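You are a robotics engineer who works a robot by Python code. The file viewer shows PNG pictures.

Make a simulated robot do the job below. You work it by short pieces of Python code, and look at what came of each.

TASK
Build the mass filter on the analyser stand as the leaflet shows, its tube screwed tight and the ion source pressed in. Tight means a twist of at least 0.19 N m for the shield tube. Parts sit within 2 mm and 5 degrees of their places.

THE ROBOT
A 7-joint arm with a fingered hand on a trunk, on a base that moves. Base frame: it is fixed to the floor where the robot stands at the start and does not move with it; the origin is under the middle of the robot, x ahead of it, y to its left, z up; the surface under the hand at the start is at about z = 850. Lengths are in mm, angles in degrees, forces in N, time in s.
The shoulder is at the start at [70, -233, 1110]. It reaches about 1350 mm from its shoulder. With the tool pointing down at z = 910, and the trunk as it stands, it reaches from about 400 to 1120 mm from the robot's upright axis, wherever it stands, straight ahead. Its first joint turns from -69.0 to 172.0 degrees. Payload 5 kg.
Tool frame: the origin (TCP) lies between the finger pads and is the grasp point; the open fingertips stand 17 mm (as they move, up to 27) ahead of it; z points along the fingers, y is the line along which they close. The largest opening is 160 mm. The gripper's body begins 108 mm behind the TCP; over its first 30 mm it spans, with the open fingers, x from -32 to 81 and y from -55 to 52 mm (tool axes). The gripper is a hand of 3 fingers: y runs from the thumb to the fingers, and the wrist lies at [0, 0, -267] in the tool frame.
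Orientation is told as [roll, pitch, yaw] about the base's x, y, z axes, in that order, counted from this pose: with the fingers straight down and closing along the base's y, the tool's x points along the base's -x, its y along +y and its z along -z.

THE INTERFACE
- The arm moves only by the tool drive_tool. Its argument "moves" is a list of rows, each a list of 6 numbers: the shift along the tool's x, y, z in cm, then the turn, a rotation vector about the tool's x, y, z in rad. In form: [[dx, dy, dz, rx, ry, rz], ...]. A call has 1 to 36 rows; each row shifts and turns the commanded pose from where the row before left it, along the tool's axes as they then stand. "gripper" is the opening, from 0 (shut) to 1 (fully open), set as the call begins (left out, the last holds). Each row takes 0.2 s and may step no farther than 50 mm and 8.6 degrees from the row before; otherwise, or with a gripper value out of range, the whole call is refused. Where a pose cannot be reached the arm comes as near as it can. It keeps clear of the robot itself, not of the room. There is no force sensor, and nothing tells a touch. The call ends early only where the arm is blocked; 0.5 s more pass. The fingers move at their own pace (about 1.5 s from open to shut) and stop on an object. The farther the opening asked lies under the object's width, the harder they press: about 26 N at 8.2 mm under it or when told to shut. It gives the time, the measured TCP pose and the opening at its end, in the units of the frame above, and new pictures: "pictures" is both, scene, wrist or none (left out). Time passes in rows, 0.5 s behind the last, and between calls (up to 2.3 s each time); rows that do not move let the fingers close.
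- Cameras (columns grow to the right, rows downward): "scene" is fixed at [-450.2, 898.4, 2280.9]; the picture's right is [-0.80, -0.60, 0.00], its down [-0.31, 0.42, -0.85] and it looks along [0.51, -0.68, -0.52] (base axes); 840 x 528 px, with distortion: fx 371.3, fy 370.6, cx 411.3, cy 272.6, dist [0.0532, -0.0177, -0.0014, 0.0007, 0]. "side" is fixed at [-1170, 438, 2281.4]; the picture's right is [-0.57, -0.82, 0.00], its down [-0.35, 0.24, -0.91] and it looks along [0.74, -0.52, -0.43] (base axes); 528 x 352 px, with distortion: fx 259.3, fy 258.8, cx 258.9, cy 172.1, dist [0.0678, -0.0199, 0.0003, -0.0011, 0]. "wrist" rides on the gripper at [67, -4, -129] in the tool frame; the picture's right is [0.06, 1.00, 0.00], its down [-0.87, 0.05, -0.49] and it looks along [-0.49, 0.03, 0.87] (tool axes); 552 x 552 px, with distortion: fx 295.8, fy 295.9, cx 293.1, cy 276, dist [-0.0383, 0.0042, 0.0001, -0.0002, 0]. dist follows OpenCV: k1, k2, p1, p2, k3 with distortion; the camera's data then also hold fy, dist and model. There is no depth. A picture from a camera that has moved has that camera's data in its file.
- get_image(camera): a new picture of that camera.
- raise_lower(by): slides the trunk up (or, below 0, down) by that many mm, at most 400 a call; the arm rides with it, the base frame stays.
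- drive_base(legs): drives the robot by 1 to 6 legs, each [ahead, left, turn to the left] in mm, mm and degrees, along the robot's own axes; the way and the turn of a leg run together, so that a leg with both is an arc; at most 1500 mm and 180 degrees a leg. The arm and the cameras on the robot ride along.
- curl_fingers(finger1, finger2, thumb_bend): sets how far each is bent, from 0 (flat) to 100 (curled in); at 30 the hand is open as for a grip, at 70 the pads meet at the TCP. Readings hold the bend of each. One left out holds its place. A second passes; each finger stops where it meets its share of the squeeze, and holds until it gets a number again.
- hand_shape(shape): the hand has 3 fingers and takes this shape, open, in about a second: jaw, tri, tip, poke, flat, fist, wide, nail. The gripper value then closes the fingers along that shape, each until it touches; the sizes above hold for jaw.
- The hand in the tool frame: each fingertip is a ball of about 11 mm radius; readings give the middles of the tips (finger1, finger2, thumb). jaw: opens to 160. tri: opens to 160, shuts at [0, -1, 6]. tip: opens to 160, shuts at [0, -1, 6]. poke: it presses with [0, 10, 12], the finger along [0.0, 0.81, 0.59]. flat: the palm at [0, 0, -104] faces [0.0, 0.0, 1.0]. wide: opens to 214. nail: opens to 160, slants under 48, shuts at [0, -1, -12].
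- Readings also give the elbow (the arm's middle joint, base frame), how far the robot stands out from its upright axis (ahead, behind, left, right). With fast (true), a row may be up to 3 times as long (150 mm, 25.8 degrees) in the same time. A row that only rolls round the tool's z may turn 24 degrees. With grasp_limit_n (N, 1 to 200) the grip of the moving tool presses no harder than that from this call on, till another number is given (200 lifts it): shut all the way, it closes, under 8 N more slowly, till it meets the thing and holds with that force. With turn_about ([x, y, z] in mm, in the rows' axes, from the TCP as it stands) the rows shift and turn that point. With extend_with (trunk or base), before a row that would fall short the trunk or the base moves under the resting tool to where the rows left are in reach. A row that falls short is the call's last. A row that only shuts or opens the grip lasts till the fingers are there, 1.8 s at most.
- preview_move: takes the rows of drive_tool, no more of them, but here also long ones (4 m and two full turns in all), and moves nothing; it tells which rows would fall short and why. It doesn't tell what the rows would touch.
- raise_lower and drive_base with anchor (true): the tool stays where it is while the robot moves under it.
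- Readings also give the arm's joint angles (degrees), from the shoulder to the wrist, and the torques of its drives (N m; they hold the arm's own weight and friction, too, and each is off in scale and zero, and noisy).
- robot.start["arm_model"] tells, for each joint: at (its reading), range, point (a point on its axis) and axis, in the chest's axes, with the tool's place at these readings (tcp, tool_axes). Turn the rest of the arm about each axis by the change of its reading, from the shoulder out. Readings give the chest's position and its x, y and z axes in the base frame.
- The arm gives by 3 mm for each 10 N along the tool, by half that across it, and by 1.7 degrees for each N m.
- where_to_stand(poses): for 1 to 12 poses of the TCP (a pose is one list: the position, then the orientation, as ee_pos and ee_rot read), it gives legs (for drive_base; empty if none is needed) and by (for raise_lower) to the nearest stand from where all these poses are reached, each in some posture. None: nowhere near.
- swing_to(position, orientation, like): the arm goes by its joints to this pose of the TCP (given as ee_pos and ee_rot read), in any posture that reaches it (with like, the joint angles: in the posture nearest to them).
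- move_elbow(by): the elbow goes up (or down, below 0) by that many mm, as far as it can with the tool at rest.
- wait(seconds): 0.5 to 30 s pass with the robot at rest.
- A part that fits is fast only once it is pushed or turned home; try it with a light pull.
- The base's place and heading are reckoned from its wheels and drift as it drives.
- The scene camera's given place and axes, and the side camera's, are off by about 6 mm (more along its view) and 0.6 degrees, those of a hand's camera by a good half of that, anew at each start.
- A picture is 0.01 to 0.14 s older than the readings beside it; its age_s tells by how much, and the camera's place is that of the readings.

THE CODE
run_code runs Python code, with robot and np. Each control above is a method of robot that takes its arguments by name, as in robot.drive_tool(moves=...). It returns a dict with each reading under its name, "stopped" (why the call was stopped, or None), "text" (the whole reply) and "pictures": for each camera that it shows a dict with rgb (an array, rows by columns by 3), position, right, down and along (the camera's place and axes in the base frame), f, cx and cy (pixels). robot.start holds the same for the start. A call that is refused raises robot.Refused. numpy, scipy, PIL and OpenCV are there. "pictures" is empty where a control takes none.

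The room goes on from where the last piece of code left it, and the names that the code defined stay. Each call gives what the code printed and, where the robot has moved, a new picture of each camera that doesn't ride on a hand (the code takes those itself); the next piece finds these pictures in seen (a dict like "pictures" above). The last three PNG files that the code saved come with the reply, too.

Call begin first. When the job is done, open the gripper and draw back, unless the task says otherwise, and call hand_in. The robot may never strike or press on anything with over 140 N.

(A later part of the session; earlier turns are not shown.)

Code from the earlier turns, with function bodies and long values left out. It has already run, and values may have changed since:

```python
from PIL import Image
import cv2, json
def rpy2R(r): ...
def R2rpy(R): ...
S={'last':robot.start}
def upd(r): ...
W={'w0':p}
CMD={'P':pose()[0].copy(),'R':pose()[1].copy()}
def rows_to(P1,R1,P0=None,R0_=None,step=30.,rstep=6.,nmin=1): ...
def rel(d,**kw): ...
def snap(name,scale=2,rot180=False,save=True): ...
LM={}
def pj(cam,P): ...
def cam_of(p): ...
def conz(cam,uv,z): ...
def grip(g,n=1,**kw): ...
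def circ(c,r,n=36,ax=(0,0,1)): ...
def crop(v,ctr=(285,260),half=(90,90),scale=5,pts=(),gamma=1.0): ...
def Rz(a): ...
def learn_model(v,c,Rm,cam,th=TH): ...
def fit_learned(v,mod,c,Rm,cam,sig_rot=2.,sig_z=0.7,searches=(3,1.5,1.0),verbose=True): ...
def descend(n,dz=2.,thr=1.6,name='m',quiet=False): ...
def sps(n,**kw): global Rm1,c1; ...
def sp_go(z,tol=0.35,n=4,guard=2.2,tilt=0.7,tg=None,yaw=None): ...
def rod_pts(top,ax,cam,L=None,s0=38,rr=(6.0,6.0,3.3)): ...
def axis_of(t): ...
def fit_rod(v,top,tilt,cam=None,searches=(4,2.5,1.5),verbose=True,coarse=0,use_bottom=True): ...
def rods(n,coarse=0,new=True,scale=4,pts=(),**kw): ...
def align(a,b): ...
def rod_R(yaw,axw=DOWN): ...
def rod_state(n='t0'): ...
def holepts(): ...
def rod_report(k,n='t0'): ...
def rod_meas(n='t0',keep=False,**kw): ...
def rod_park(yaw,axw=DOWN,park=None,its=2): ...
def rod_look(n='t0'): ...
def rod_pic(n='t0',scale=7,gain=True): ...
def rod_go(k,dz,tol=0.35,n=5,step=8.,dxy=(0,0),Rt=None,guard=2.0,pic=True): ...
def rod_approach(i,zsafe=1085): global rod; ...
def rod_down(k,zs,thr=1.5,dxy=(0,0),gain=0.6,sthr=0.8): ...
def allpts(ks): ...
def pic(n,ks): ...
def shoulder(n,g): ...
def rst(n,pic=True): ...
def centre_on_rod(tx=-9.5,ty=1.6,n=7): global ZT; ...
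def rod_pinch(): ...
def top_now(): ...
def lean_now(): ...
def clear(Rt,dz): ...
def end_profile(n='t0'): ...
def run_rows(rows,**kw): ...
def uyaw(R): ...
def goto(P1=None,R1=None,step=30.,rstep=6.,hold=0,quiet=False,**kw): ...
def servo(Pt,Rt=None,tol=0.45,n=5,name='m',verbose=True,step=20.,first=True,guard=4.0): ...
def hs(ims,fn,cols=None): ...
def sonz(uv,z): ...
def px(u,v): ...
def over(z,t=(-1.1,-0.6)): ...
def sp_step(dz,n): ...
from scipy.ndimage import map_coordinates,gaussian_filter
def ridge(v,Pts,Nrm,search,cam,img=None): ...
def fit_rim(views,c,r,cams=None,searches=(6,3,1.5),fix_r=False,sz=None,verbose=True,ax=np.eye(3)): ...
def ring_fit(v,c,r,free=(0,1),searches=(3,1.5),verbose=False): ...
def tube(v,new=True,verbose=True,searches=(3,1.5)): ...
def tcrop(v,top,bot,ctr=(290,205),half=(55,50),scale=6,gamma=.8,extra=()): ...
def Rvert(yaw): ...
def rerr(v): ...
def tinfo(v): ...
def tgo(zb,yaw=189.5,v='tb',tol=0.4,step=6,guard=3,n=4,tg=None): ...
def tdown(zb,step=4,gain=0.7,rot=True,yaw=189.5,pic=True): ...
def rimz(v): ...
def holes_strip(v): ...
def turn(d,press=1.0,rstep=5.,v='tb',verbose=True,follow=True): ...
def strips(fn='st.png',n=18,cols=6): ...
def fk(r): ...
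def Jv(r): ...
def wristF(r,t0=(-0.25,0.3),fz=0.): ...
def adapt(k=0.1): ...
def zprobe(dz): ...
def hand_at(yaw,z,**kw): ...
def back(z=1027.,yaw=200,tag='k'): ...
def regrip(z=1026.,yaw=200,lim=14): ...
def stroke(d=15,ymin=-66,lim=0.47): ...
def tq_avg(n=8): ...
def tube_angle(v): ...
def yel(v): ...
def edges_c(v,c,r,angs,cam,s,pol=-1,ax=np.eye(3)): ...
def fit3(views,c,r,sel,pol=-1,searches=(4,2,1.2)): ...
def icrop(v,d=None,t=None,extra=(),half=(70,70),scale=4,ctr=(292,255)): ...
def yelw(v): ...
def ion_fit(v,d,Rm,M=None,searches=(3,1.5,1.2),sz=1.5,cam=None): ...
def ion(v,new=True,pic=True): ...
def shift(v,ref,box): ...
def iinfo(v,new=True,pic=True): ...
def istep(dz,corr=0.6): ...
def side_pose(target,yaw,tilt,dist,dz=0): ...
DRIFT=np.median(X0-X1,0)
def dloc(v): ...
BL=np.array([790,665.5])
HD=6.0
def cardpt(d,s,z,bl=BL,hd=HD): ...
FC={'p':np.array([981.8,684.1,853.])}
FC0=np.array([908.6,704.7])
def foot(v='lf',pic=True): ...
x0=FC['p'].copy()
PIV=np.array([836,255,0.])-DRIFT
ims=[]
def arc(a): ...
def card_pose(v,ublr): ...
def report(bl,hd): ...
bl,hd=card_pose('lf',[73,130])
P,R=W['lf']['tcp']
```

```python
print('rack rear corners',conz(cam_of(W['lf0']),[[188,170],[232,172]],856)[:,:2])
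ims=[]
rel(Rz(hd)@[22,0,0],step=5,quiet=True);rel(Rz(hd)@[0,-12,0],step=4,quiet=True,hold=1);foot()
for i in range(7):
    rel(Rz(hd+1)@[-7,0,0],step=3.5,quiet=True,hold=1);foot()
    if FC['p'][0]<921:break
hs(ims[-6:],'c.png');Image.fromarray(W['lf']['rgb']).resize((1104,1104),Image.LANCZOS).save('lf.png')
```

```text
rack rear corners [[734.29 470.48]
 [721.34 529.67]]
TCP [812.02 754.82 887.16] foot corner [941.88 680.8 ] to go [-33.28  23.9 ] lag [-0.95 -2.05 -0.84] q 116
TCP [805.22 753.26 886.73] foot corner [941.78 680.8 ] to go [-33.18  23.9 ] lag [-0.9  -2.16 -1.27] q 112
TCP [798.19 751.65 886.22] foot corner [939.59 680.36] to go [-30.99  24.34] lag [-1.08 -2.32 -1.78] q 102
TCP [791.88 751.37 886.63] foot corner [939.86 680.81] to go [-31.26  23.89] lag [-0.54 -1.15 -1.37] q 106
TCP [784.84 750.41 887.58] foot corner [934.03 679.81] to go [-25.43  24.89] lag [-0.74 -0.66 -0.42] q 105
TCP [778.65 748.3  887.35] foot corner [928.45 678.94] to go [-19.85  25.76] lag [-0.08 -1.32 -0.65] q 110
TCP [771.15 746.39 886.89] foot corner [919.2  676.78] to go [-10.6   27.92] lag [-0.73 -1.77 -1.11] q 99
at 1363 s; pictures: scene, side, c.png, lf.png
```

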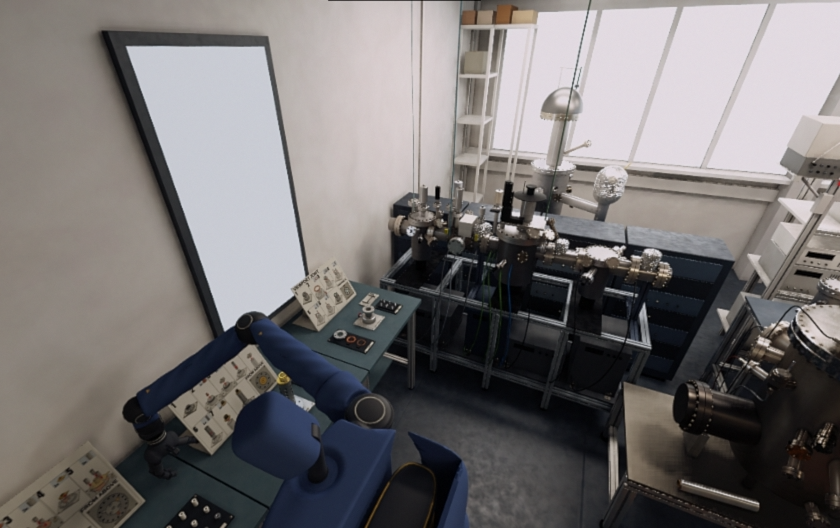

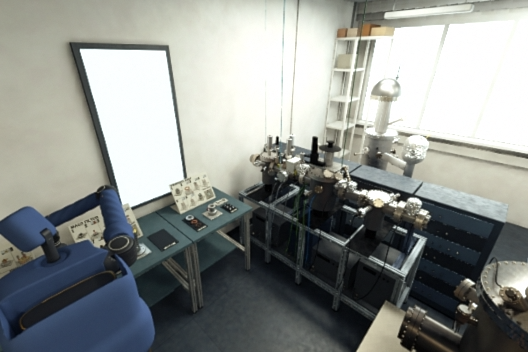

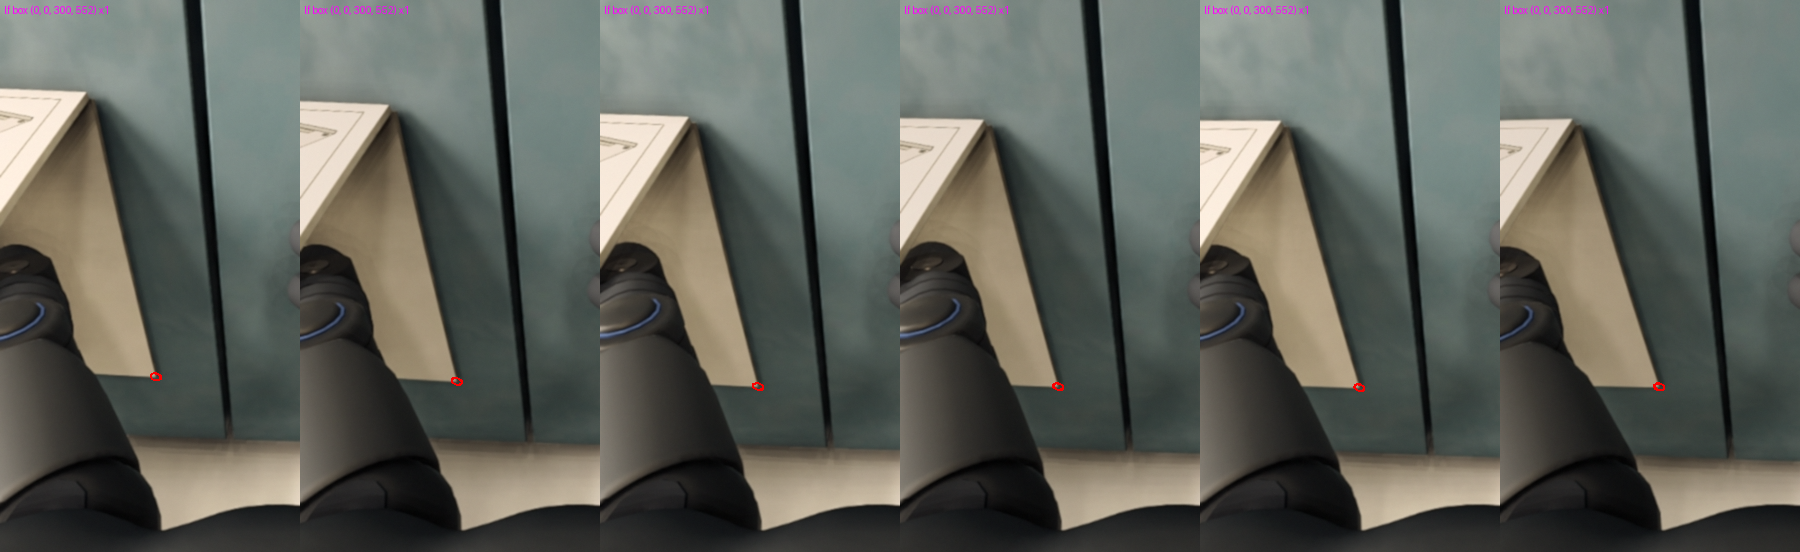

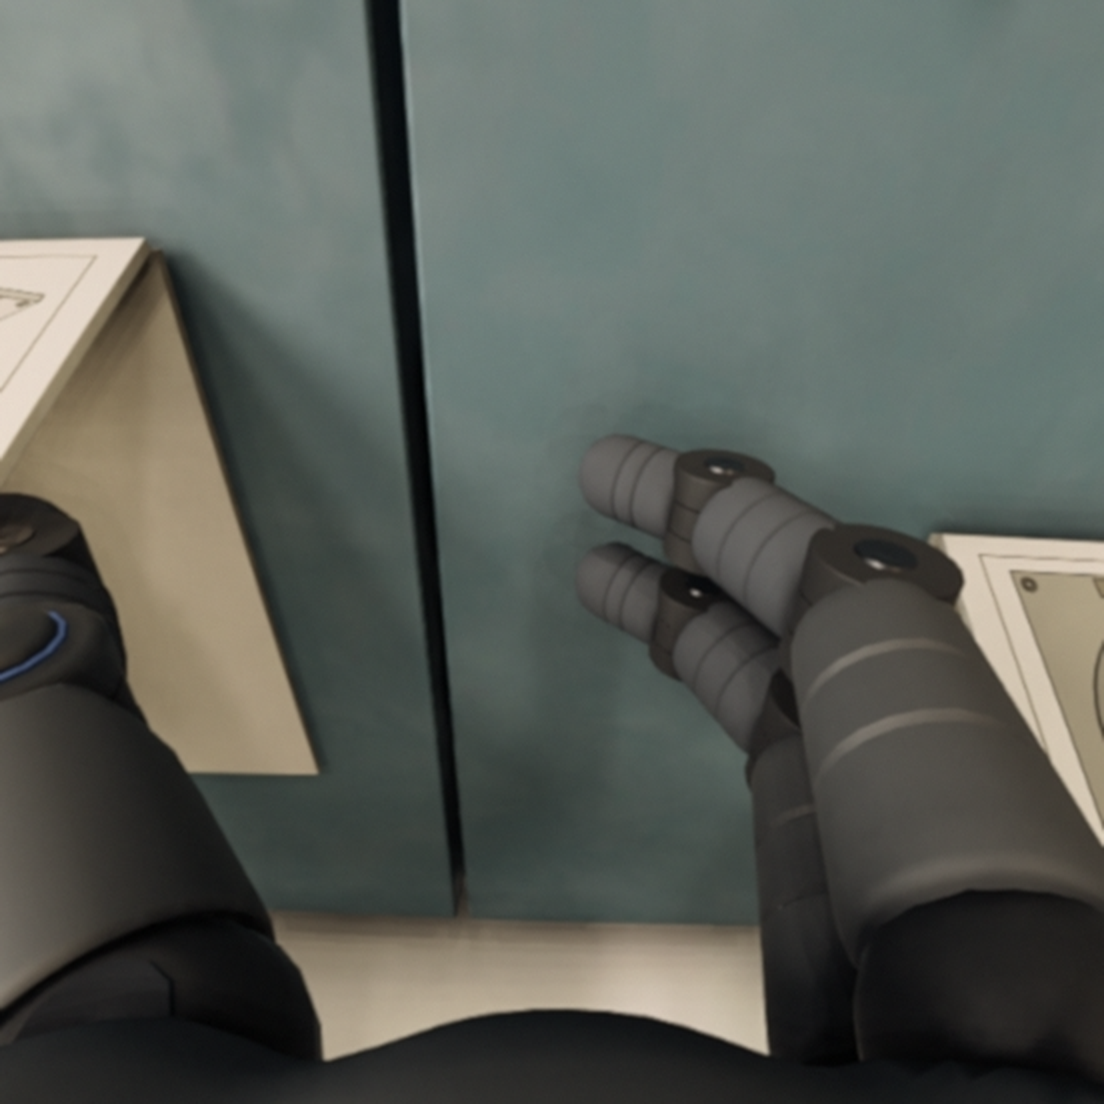

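```python
bl,hd=card_pose('lf',[74.5,121]);print(bl,hd);report(bl,hd)
ims=[]
rel(Rz(hd)@[45,0,0],step=6,quiet=True,hold=1)
for b in (40,68,68):
    r=upd(robot.curl_fingers(thumb_bend=b));r=upd(robot.wait(seconds=0.5))
print(r['fingertips']);foot()
goto(np.r_[CMD['P'][:2],1185],step=20,quiet=True)
Rr=rpy2R([0,0,hd])
p_a=np.array([760,450,1200.])-DRIFT;p_b=cardpt(60,-424-95,1185,bl,hd)-DRIFT;p_c=cardpt(75,-424-95,1060,bl,hd)-DRIFT
print(p_b,p_c)
print(robot.preview_move(moves=rows_to(p_a,Rr,step=45)+rows_to(p_b,Rr,P0=p_a,R0_=Rr,step=45)+rows_to(p_c,Rr,P0=p_b,R0_=Rr,step=45))['text'])
goto(p_a,Rr,step=25,quiet=True);goto(p_b,step=25,hold=2);snap('rt0');print(dloc('rt0')[0],S['last']['joint angles'],S['last']['elbow'])
```

```text
[734.59 629.1 ] 14.481497353607216
bl [734.59 629.1 ] off [ 12.09 -22.9 ]
br [840.62 218.57] off [  2.67 -25.45]
centre [880.56 447.84] off [  7.96 -26.31]
topmid [932.84 461.34] off [  8.28 -27.51]
[[15.6, 10.0, 5.4], [-15.1, 10.6, 6.3], [-0.3, -16.1, 4.8]]
TCP [814.34 757.17 887.71] foot corner [903.77 685.89] to go [ 4.83 18.81] lag [-1.11 -2.25 -0.29] q 10
[ 924.59  138.   1185.  ] [ 939.12  141.75 1060.  ]
every row is in reach
fingertips at the last pose, as now bent (base frame): [[920.0, 146.0, 1054.0], [949.0, 154.0, 1054.0], [941.0, 124.0, 1055.0]]
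 t 1382.4 pos [921.4, 137.4, 1184.9] rot [-0.2, 0.0, 14.5] w 15.5 err [-3.19 -0.6  -0.1 ] [-0.19 -0.05  0.02] 
[ 918.53  140.74 1184.93] [125.3, 41.8, -147.4, 58.6, -76.1, 37.6, 5.8] [475.0, 142.5, 1587.4]
at 1382 s; pictures: scene, side, rt0.png
```

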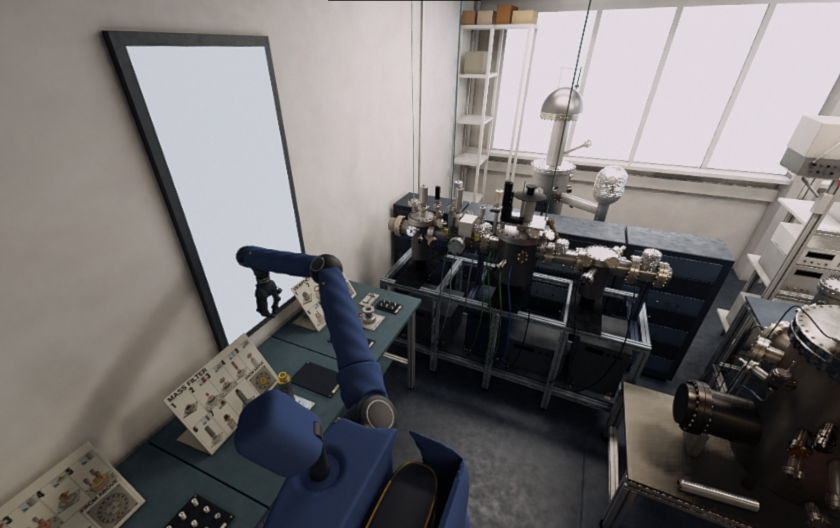

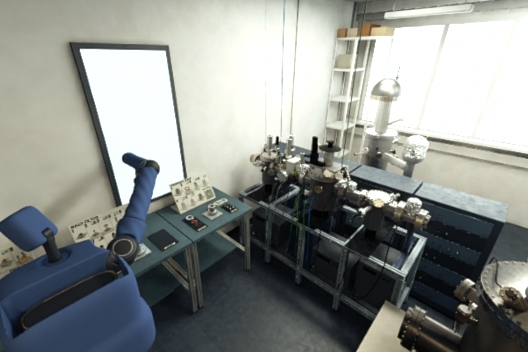

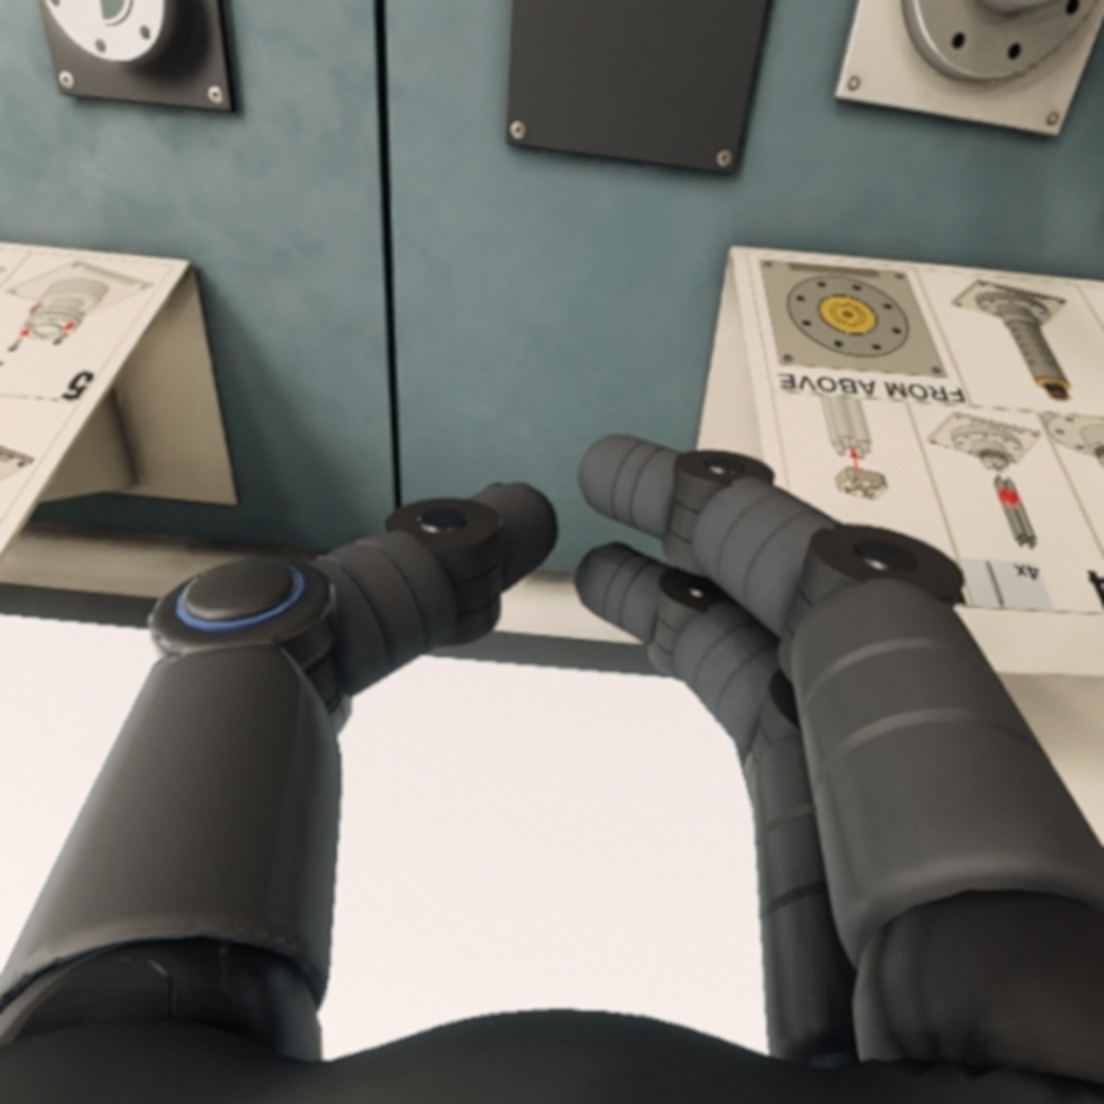

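```python
cam=cam_of(W['rt0']);BR=conz(cam,[[366,123.5],[551,140]],853)[:,:2];hd=np.degrees(np.arctan2(*(BR[1]-BR[0])[::-1]))-90;print(BR,hd,'right neighbour',conz(cam,[[95,130.5]],853));BR=BR[0]
print('tray screws',conz(cam,[[258.5,65],[362,79]],857),[ (k,LM[k]) for k in LM if k[0]=='t'])
p_c=cardpt(85,-100,1050,BR,hd)-DRIFT;p_d=cardpt(85,-100,942,BR,hd)-DRIFT;p_e=cardpt(85,-35,942,BR,hd)-DRIFT
print(robot.preview_move(moves=rows_to(p_c,Rr,step=30)+rows_to(p_d,Rr,P0=p_c,R0_=Rr,step=30)+rows_to(p_e,Rr,P0=p_d,R0_=Rr,step=30))['text'])
```

```text
[[837.07 224.32]
 [767.39 489.58]] 14.717776873527427 right neighbour [[ 962.82 -138.16  853.  ]]
tray screws [[818.32  64.79 857.  ]
 [790.82 196.54 857.  ]] [('t0', array([590.48,  15.57, 856.44])), ('t1', array([563.55, 147.46, 857.83])), ('t2', array([793.09, 195.39, 857.01])), ('t3', array([820.45,  64.05, 856.97]))]
every row is in reach
fingertips at the last pose, as now bent (base frame): [[911.0, 213.0, 937.0], [940.0, 221.0, 937.0], [932.0, 191.0, 938.0]]
at 1382 s; pictures: scene, side
```

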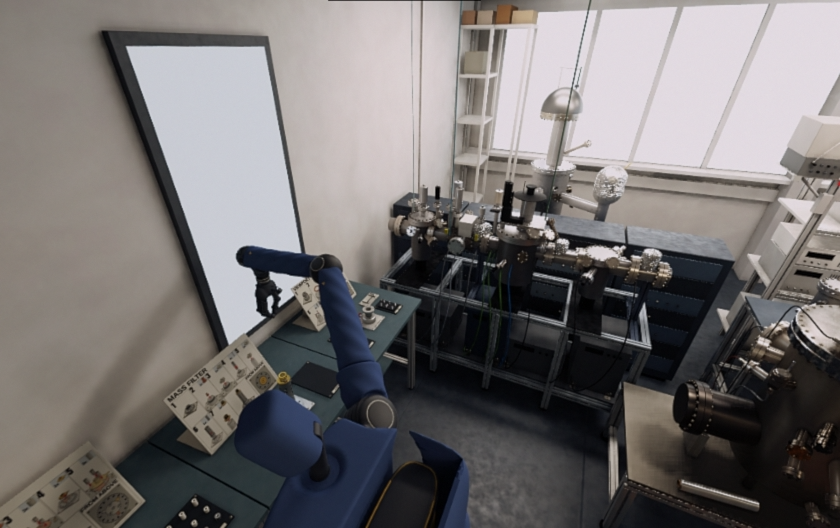

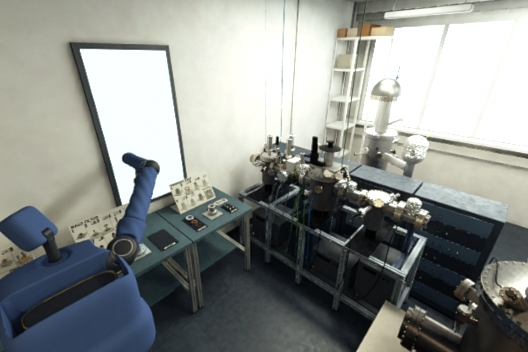

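```python
DRIFT=DRIFT+[2.2,-1.0,0];BR=BR+[2.2,-1.0];RC={'p':np.r_[BR,853.]}
def rcorner(v='rt'):
    snap(v,save=False);P,R=dloc(v);cam=cam_of(W[v]);u=pj(cam,RC['p'])[0];g=gaussian_filter(W[v]['rgb'][...,0].astype(np.float32),1.0);best=None
    for dy in range(-12,13):
        for dx in range(-12,13):
            x,y=int(u[0]+dx),int(u[1]+dy);s=g[y+2:y+6,x+2:x+7].mean()-max(g[y-5:y-1,x+2:x+7].mean(),g[y+2:y+6,x-7:x-2].mean())
            if best is None or s>best[0]:best=(s,x,y)
    c=cv2.cornerSubPix(g,np.array([[best[1:]]],np.float32),(4,4),(-1,-1),(3,30,.01))[0,0]
    RC['p']=conz(cam,[c],853)[0];print('TCP',P,'corner',RC['p'][:2],'lag',P-DRIFT-CMD['P'],'q %.0f'%best[0],'elbow',S['last']['elbow'])
    ims.append(crop(v,ctr=(420,200),half=(130,200),scale=1,pts=[circ(RC['p'],4,16)]));return best[0]
ims=[]
goto(cardpt(85,-100,1050,BR,hd)-DRIFT,step=15,quiet=True);goto(cardpt(85,-100,942,BR,hd)-DRIFT,step=12,quiet=True,hold=2);rcorner()
goto(cardpt(85,-78,942,BR,hd)-DRIFT,step=5,quiet=True,hold=1);rcorner()
for i in range(11):
    rel(Rz(hd)@[0,5,0],step=2.5,quiet=True,hold=1);q=rcorner()
    if RC['p'][1]>242.5 or q<30:break
hs(ims[-6:],'c.png')
```

```text
TCP [944.11 146.78 942.87] corner [838.11 222.99] lag [-2.78 -1.42  0.87] q 115 elbow [519.1, 131.6, 1428.2]
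TCP [938.99 168.38 943.43] corner [838.94 222.89] lag [-2.3  -1.1   1.43] q 116 elbow [512.3, 127.0, 1432.9]
TCP [937.05 173.13 943.64] corner [838.17 223.46] lag [-2.97 -1.18  1.64] q 118 elbow [512.3, 127.0, 1432.9]
TCP [935.31 178.03 943.82] corner [838.17 222.93] lag [-3.44 -1.12  1.82] q 110 elbow [513.9, 129.3, 1433.0]
TCP [935.49 184.11 945.06] corner [839.01 223.8 ] lag [-1.99  0.12  3.06] q 108 elbow [513.2, 130.8, 1433.7]
TCP [933.83 187.02 943.49] corner [839.41 222.43] lag [-2.38 -1.8   1.49] q 112 elbow [513.2, 130.8, 1433.7]
TCP [931.07 191.67 943.05] corner [836.97 227.48] lag [-3.88 -1.99  1.05] q 111 elbow [513.6, 127.0, 1433.9]
TCP [931.53 195.89 941.3 ] corner [837.69 231.44] lag [-2.14 -2.6  -0.7 ] q 104 elbow [513.0, 130.8, 1432.1]
TCP [929.54 201.89 942.69] corner [835.32 238.2 ] lag [-2.86 -1.44  0.69] q 118 elbow [514.3, 127.7, 1432.1]
TCP [928.73 206.98 943.39] corner [834.22 242.87] lag [-2.41 -1.18  1.39] q 106 elbow [513.4, 129.1, 1433.8]
at 1397 s; pictures: scene, side, c.png
```

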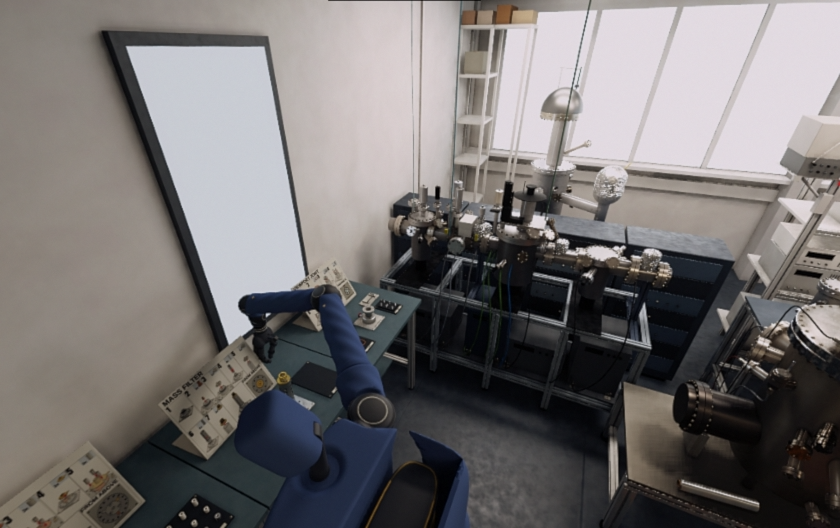

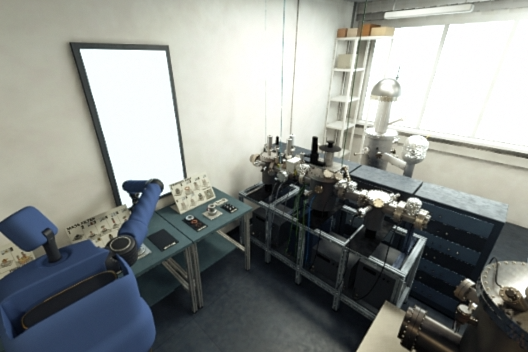

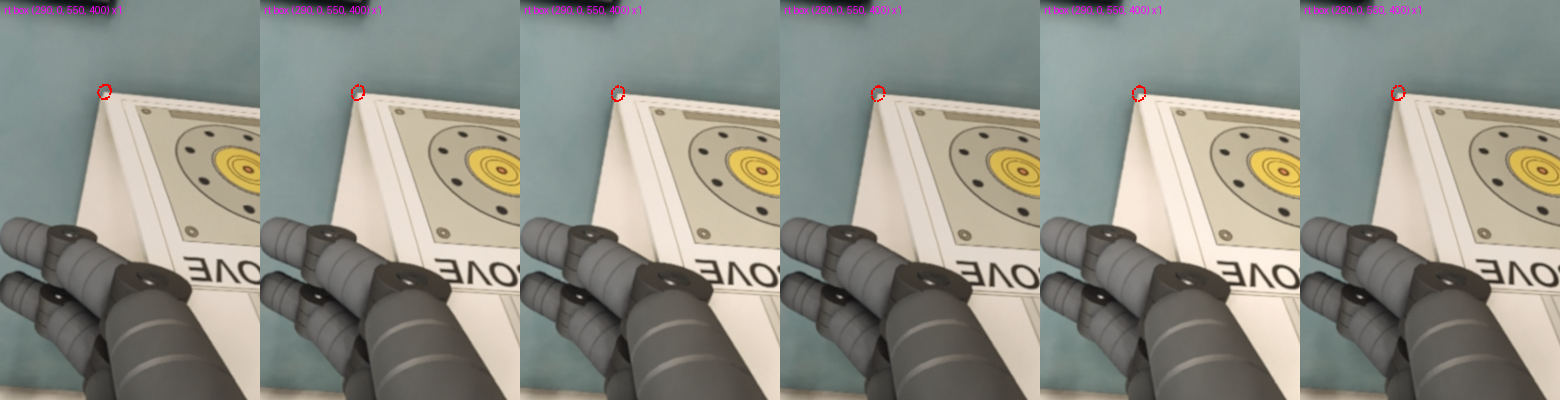

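```python
rel(Rz(hd)@[0,-45,0],step=8,quiet=True)
p_=np.r_[CMD['P'][:2]-[25,0],1190];p2=np.array([660,307,1190.])-DRIFT;Rz0=rpy2R([0,0,11.8])
print(robot.preview_move(moves=rows_to(p_,CMD['R'],step=30)+rows_to(p2,Rz0,P0=p_,step=30))['text'])
goto(p_,step=20,quiet=True);goto(p2,Rz0,step=20,hold=2)
r=upd(robot.hand_shape(shape='jaw'));grip(1.0,n=3)
snap('fin',rot180=True);dloc('fin');print(S['last']['width'])
```

```text
every row is in reach
fingertips at the last pose, as now bent (base frame): [[640.0, 311.0, 1185.0], [670.0, 316.0, 1185.0], [660.0, 287.0, 1186.0]]
 t 1405.1 pos [657.0, 303.5, 1191.9] rot [-0.2, 0.2, 11.9] w 15.6 err [-2.92 -0.91  1.9 ] [-0.24  0.15  0.1 ] 
159.0
at 1407 s; pictures: scene, side, fin.png
```

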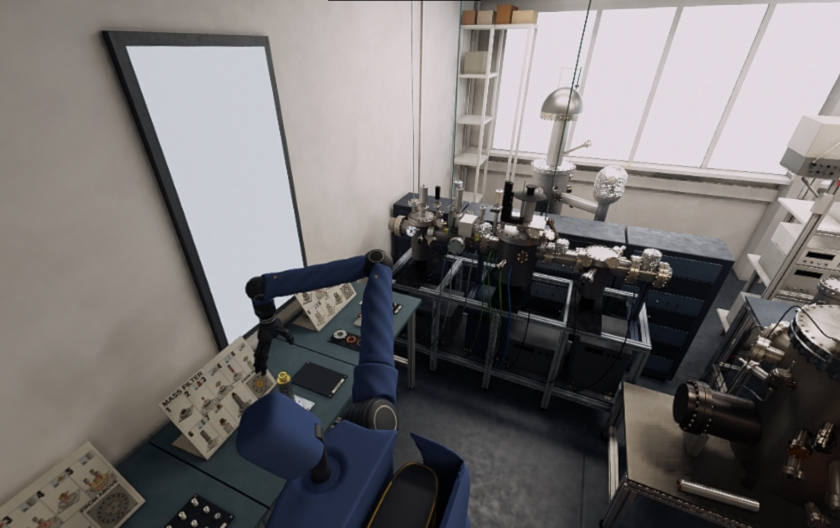

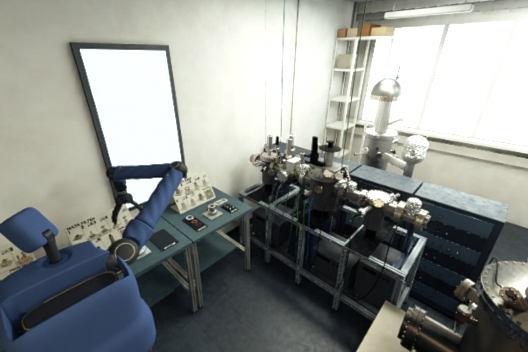

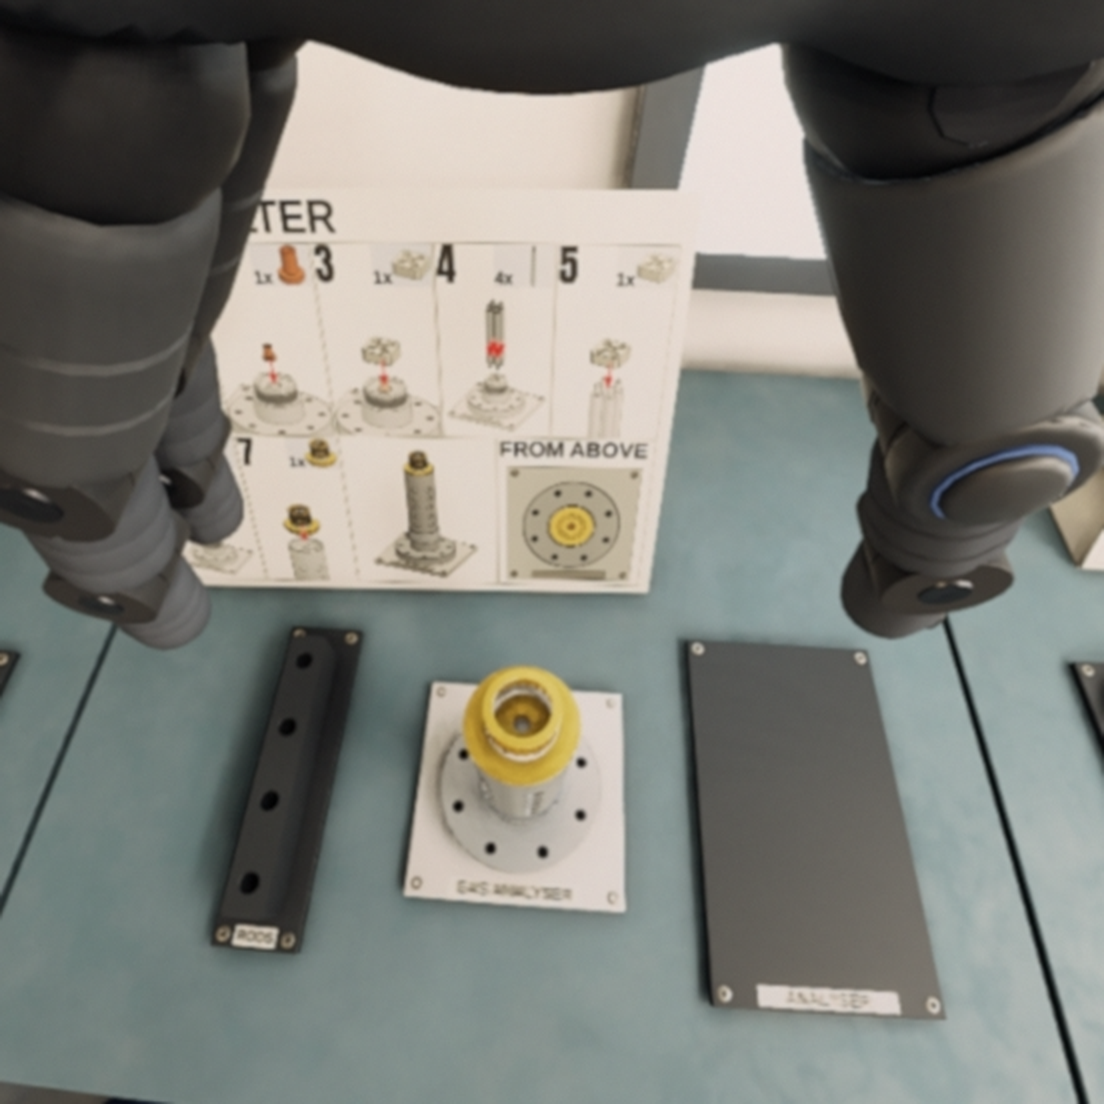

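```python
p3=np.array([520,300,1240.]);print(robot.preview_move(moves=rows_to(p3,CMD['R'],step=25))['text'])
goto(p3,step=25,hold=2);upd(robot.wait(seconds=2));snap('fin2',rot180=True);dloc('fin2')
b=robot.get_image(camera='scene')['pictures']['scene']['rgb'];a=robot.start['pictures']['scene']['rgb'];box=(0,240,440,528)
hs([Image.fromarray(x).crop(box).resize((1100,720),Image.BICUBIC) for x in (a,b)],'cmp.png',cols=1)
```

```text
every row is in reach
fingertips at the last pose, as now bent (base frame): [[484.0, 384.0, 1234.0], [513.0, 391.0, 1234.0], [535.0, 209.0, 1236.0]]
 t 1408.8 pos [515.8, 298.5, 1241.6] rot [-0.2, 0.2, 11.9] w 159.0 err [-4.2 -1.5  1.6] [-0.24  0.15  0.1 ]
at 1411 s; pictures: scene, side, fin2.png, cmp.png
```

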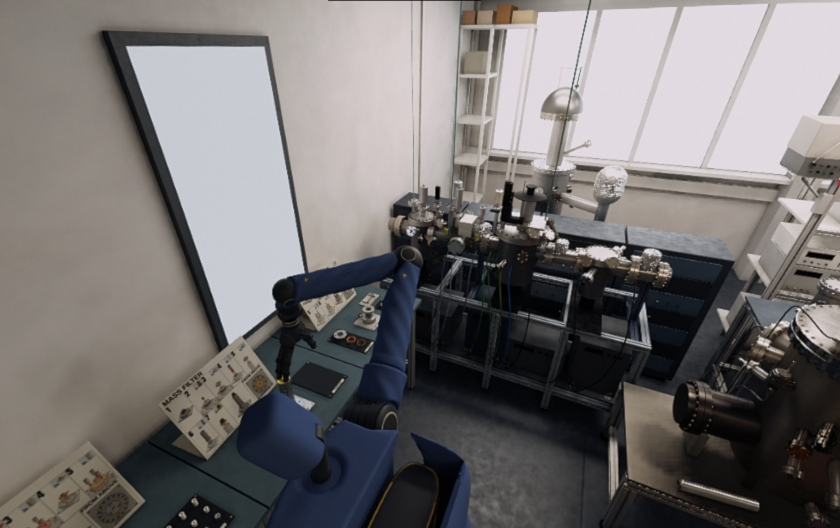

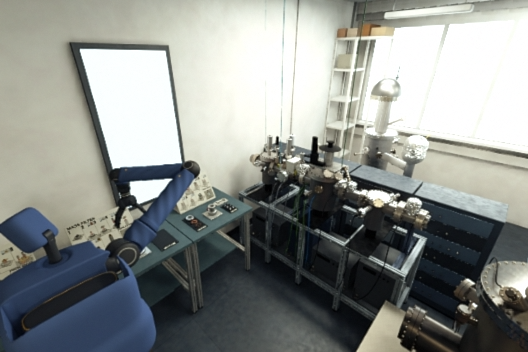

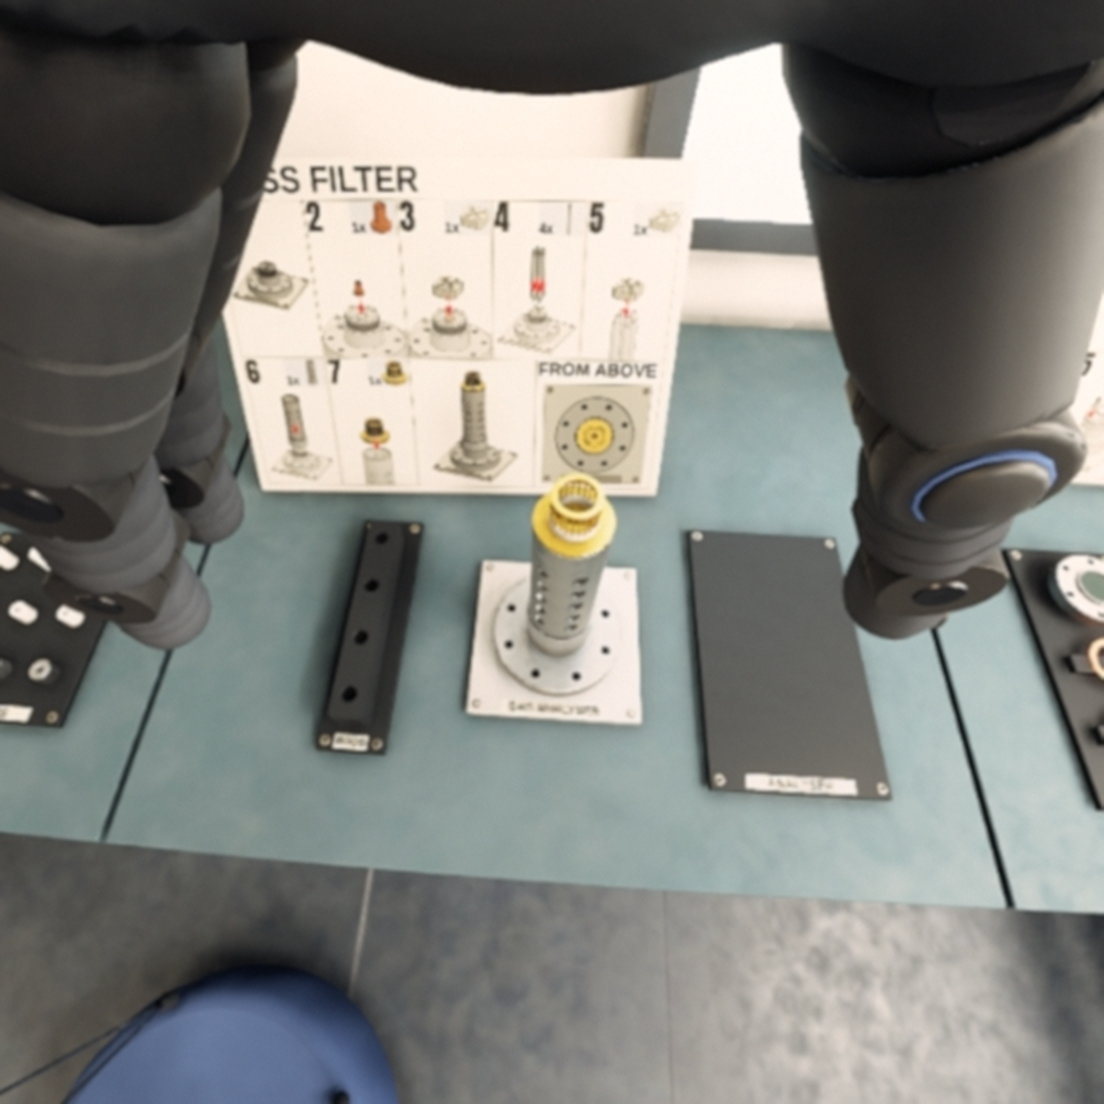

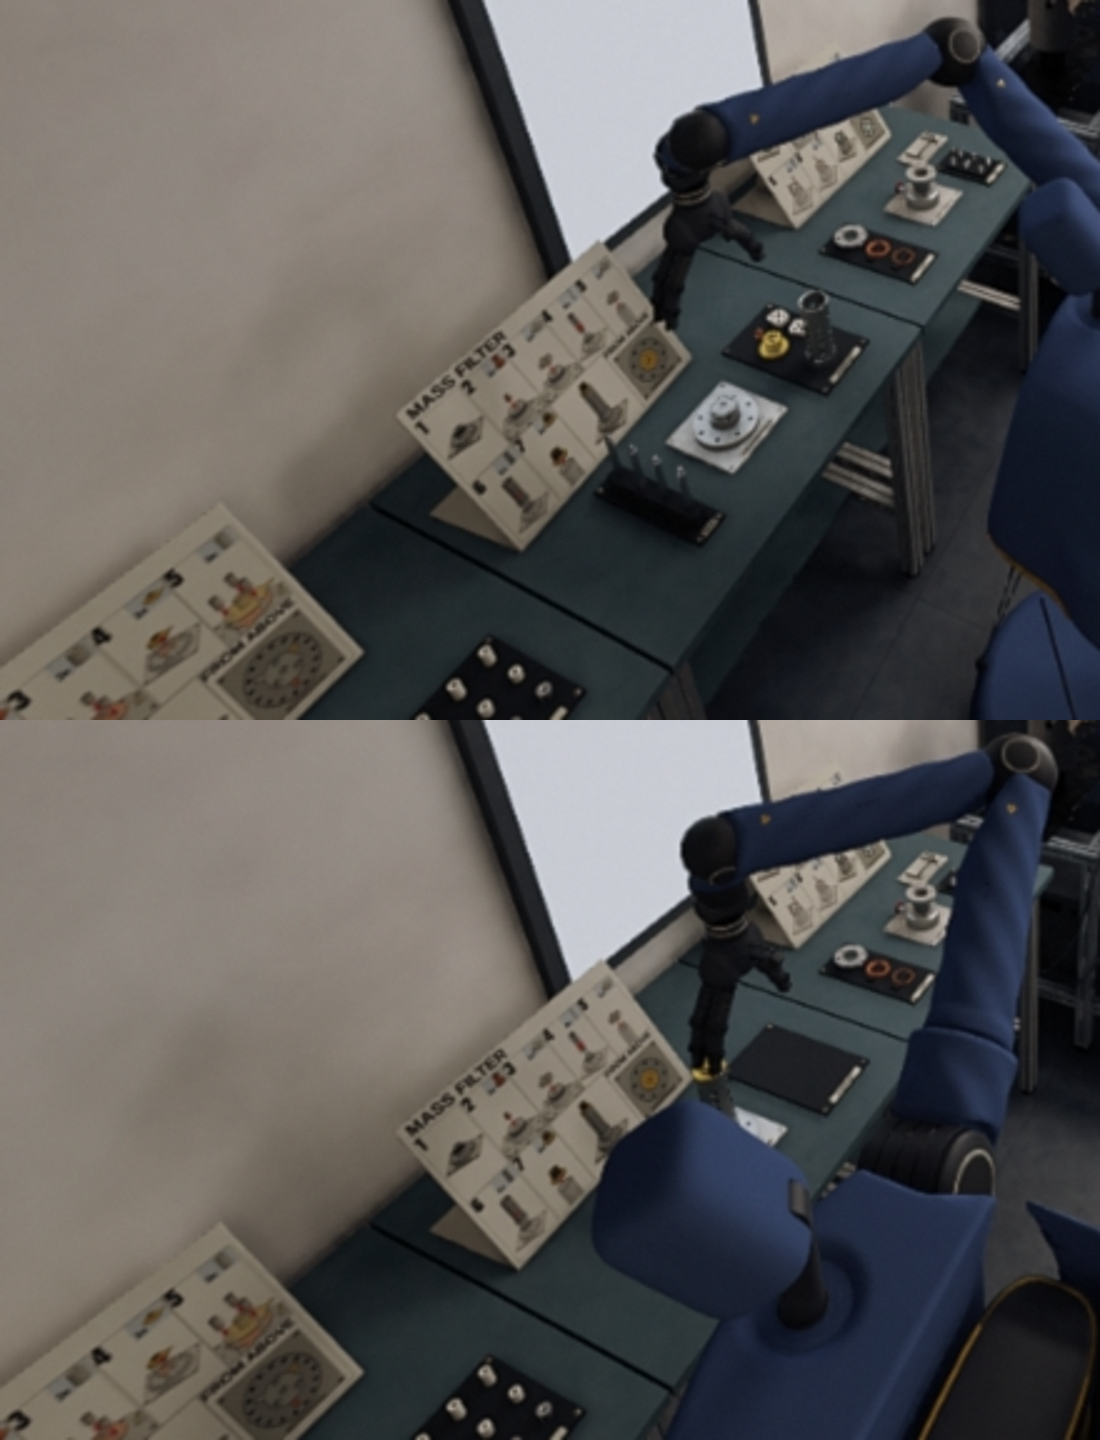

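Request:
hand_in()

```text
Handed in.
```

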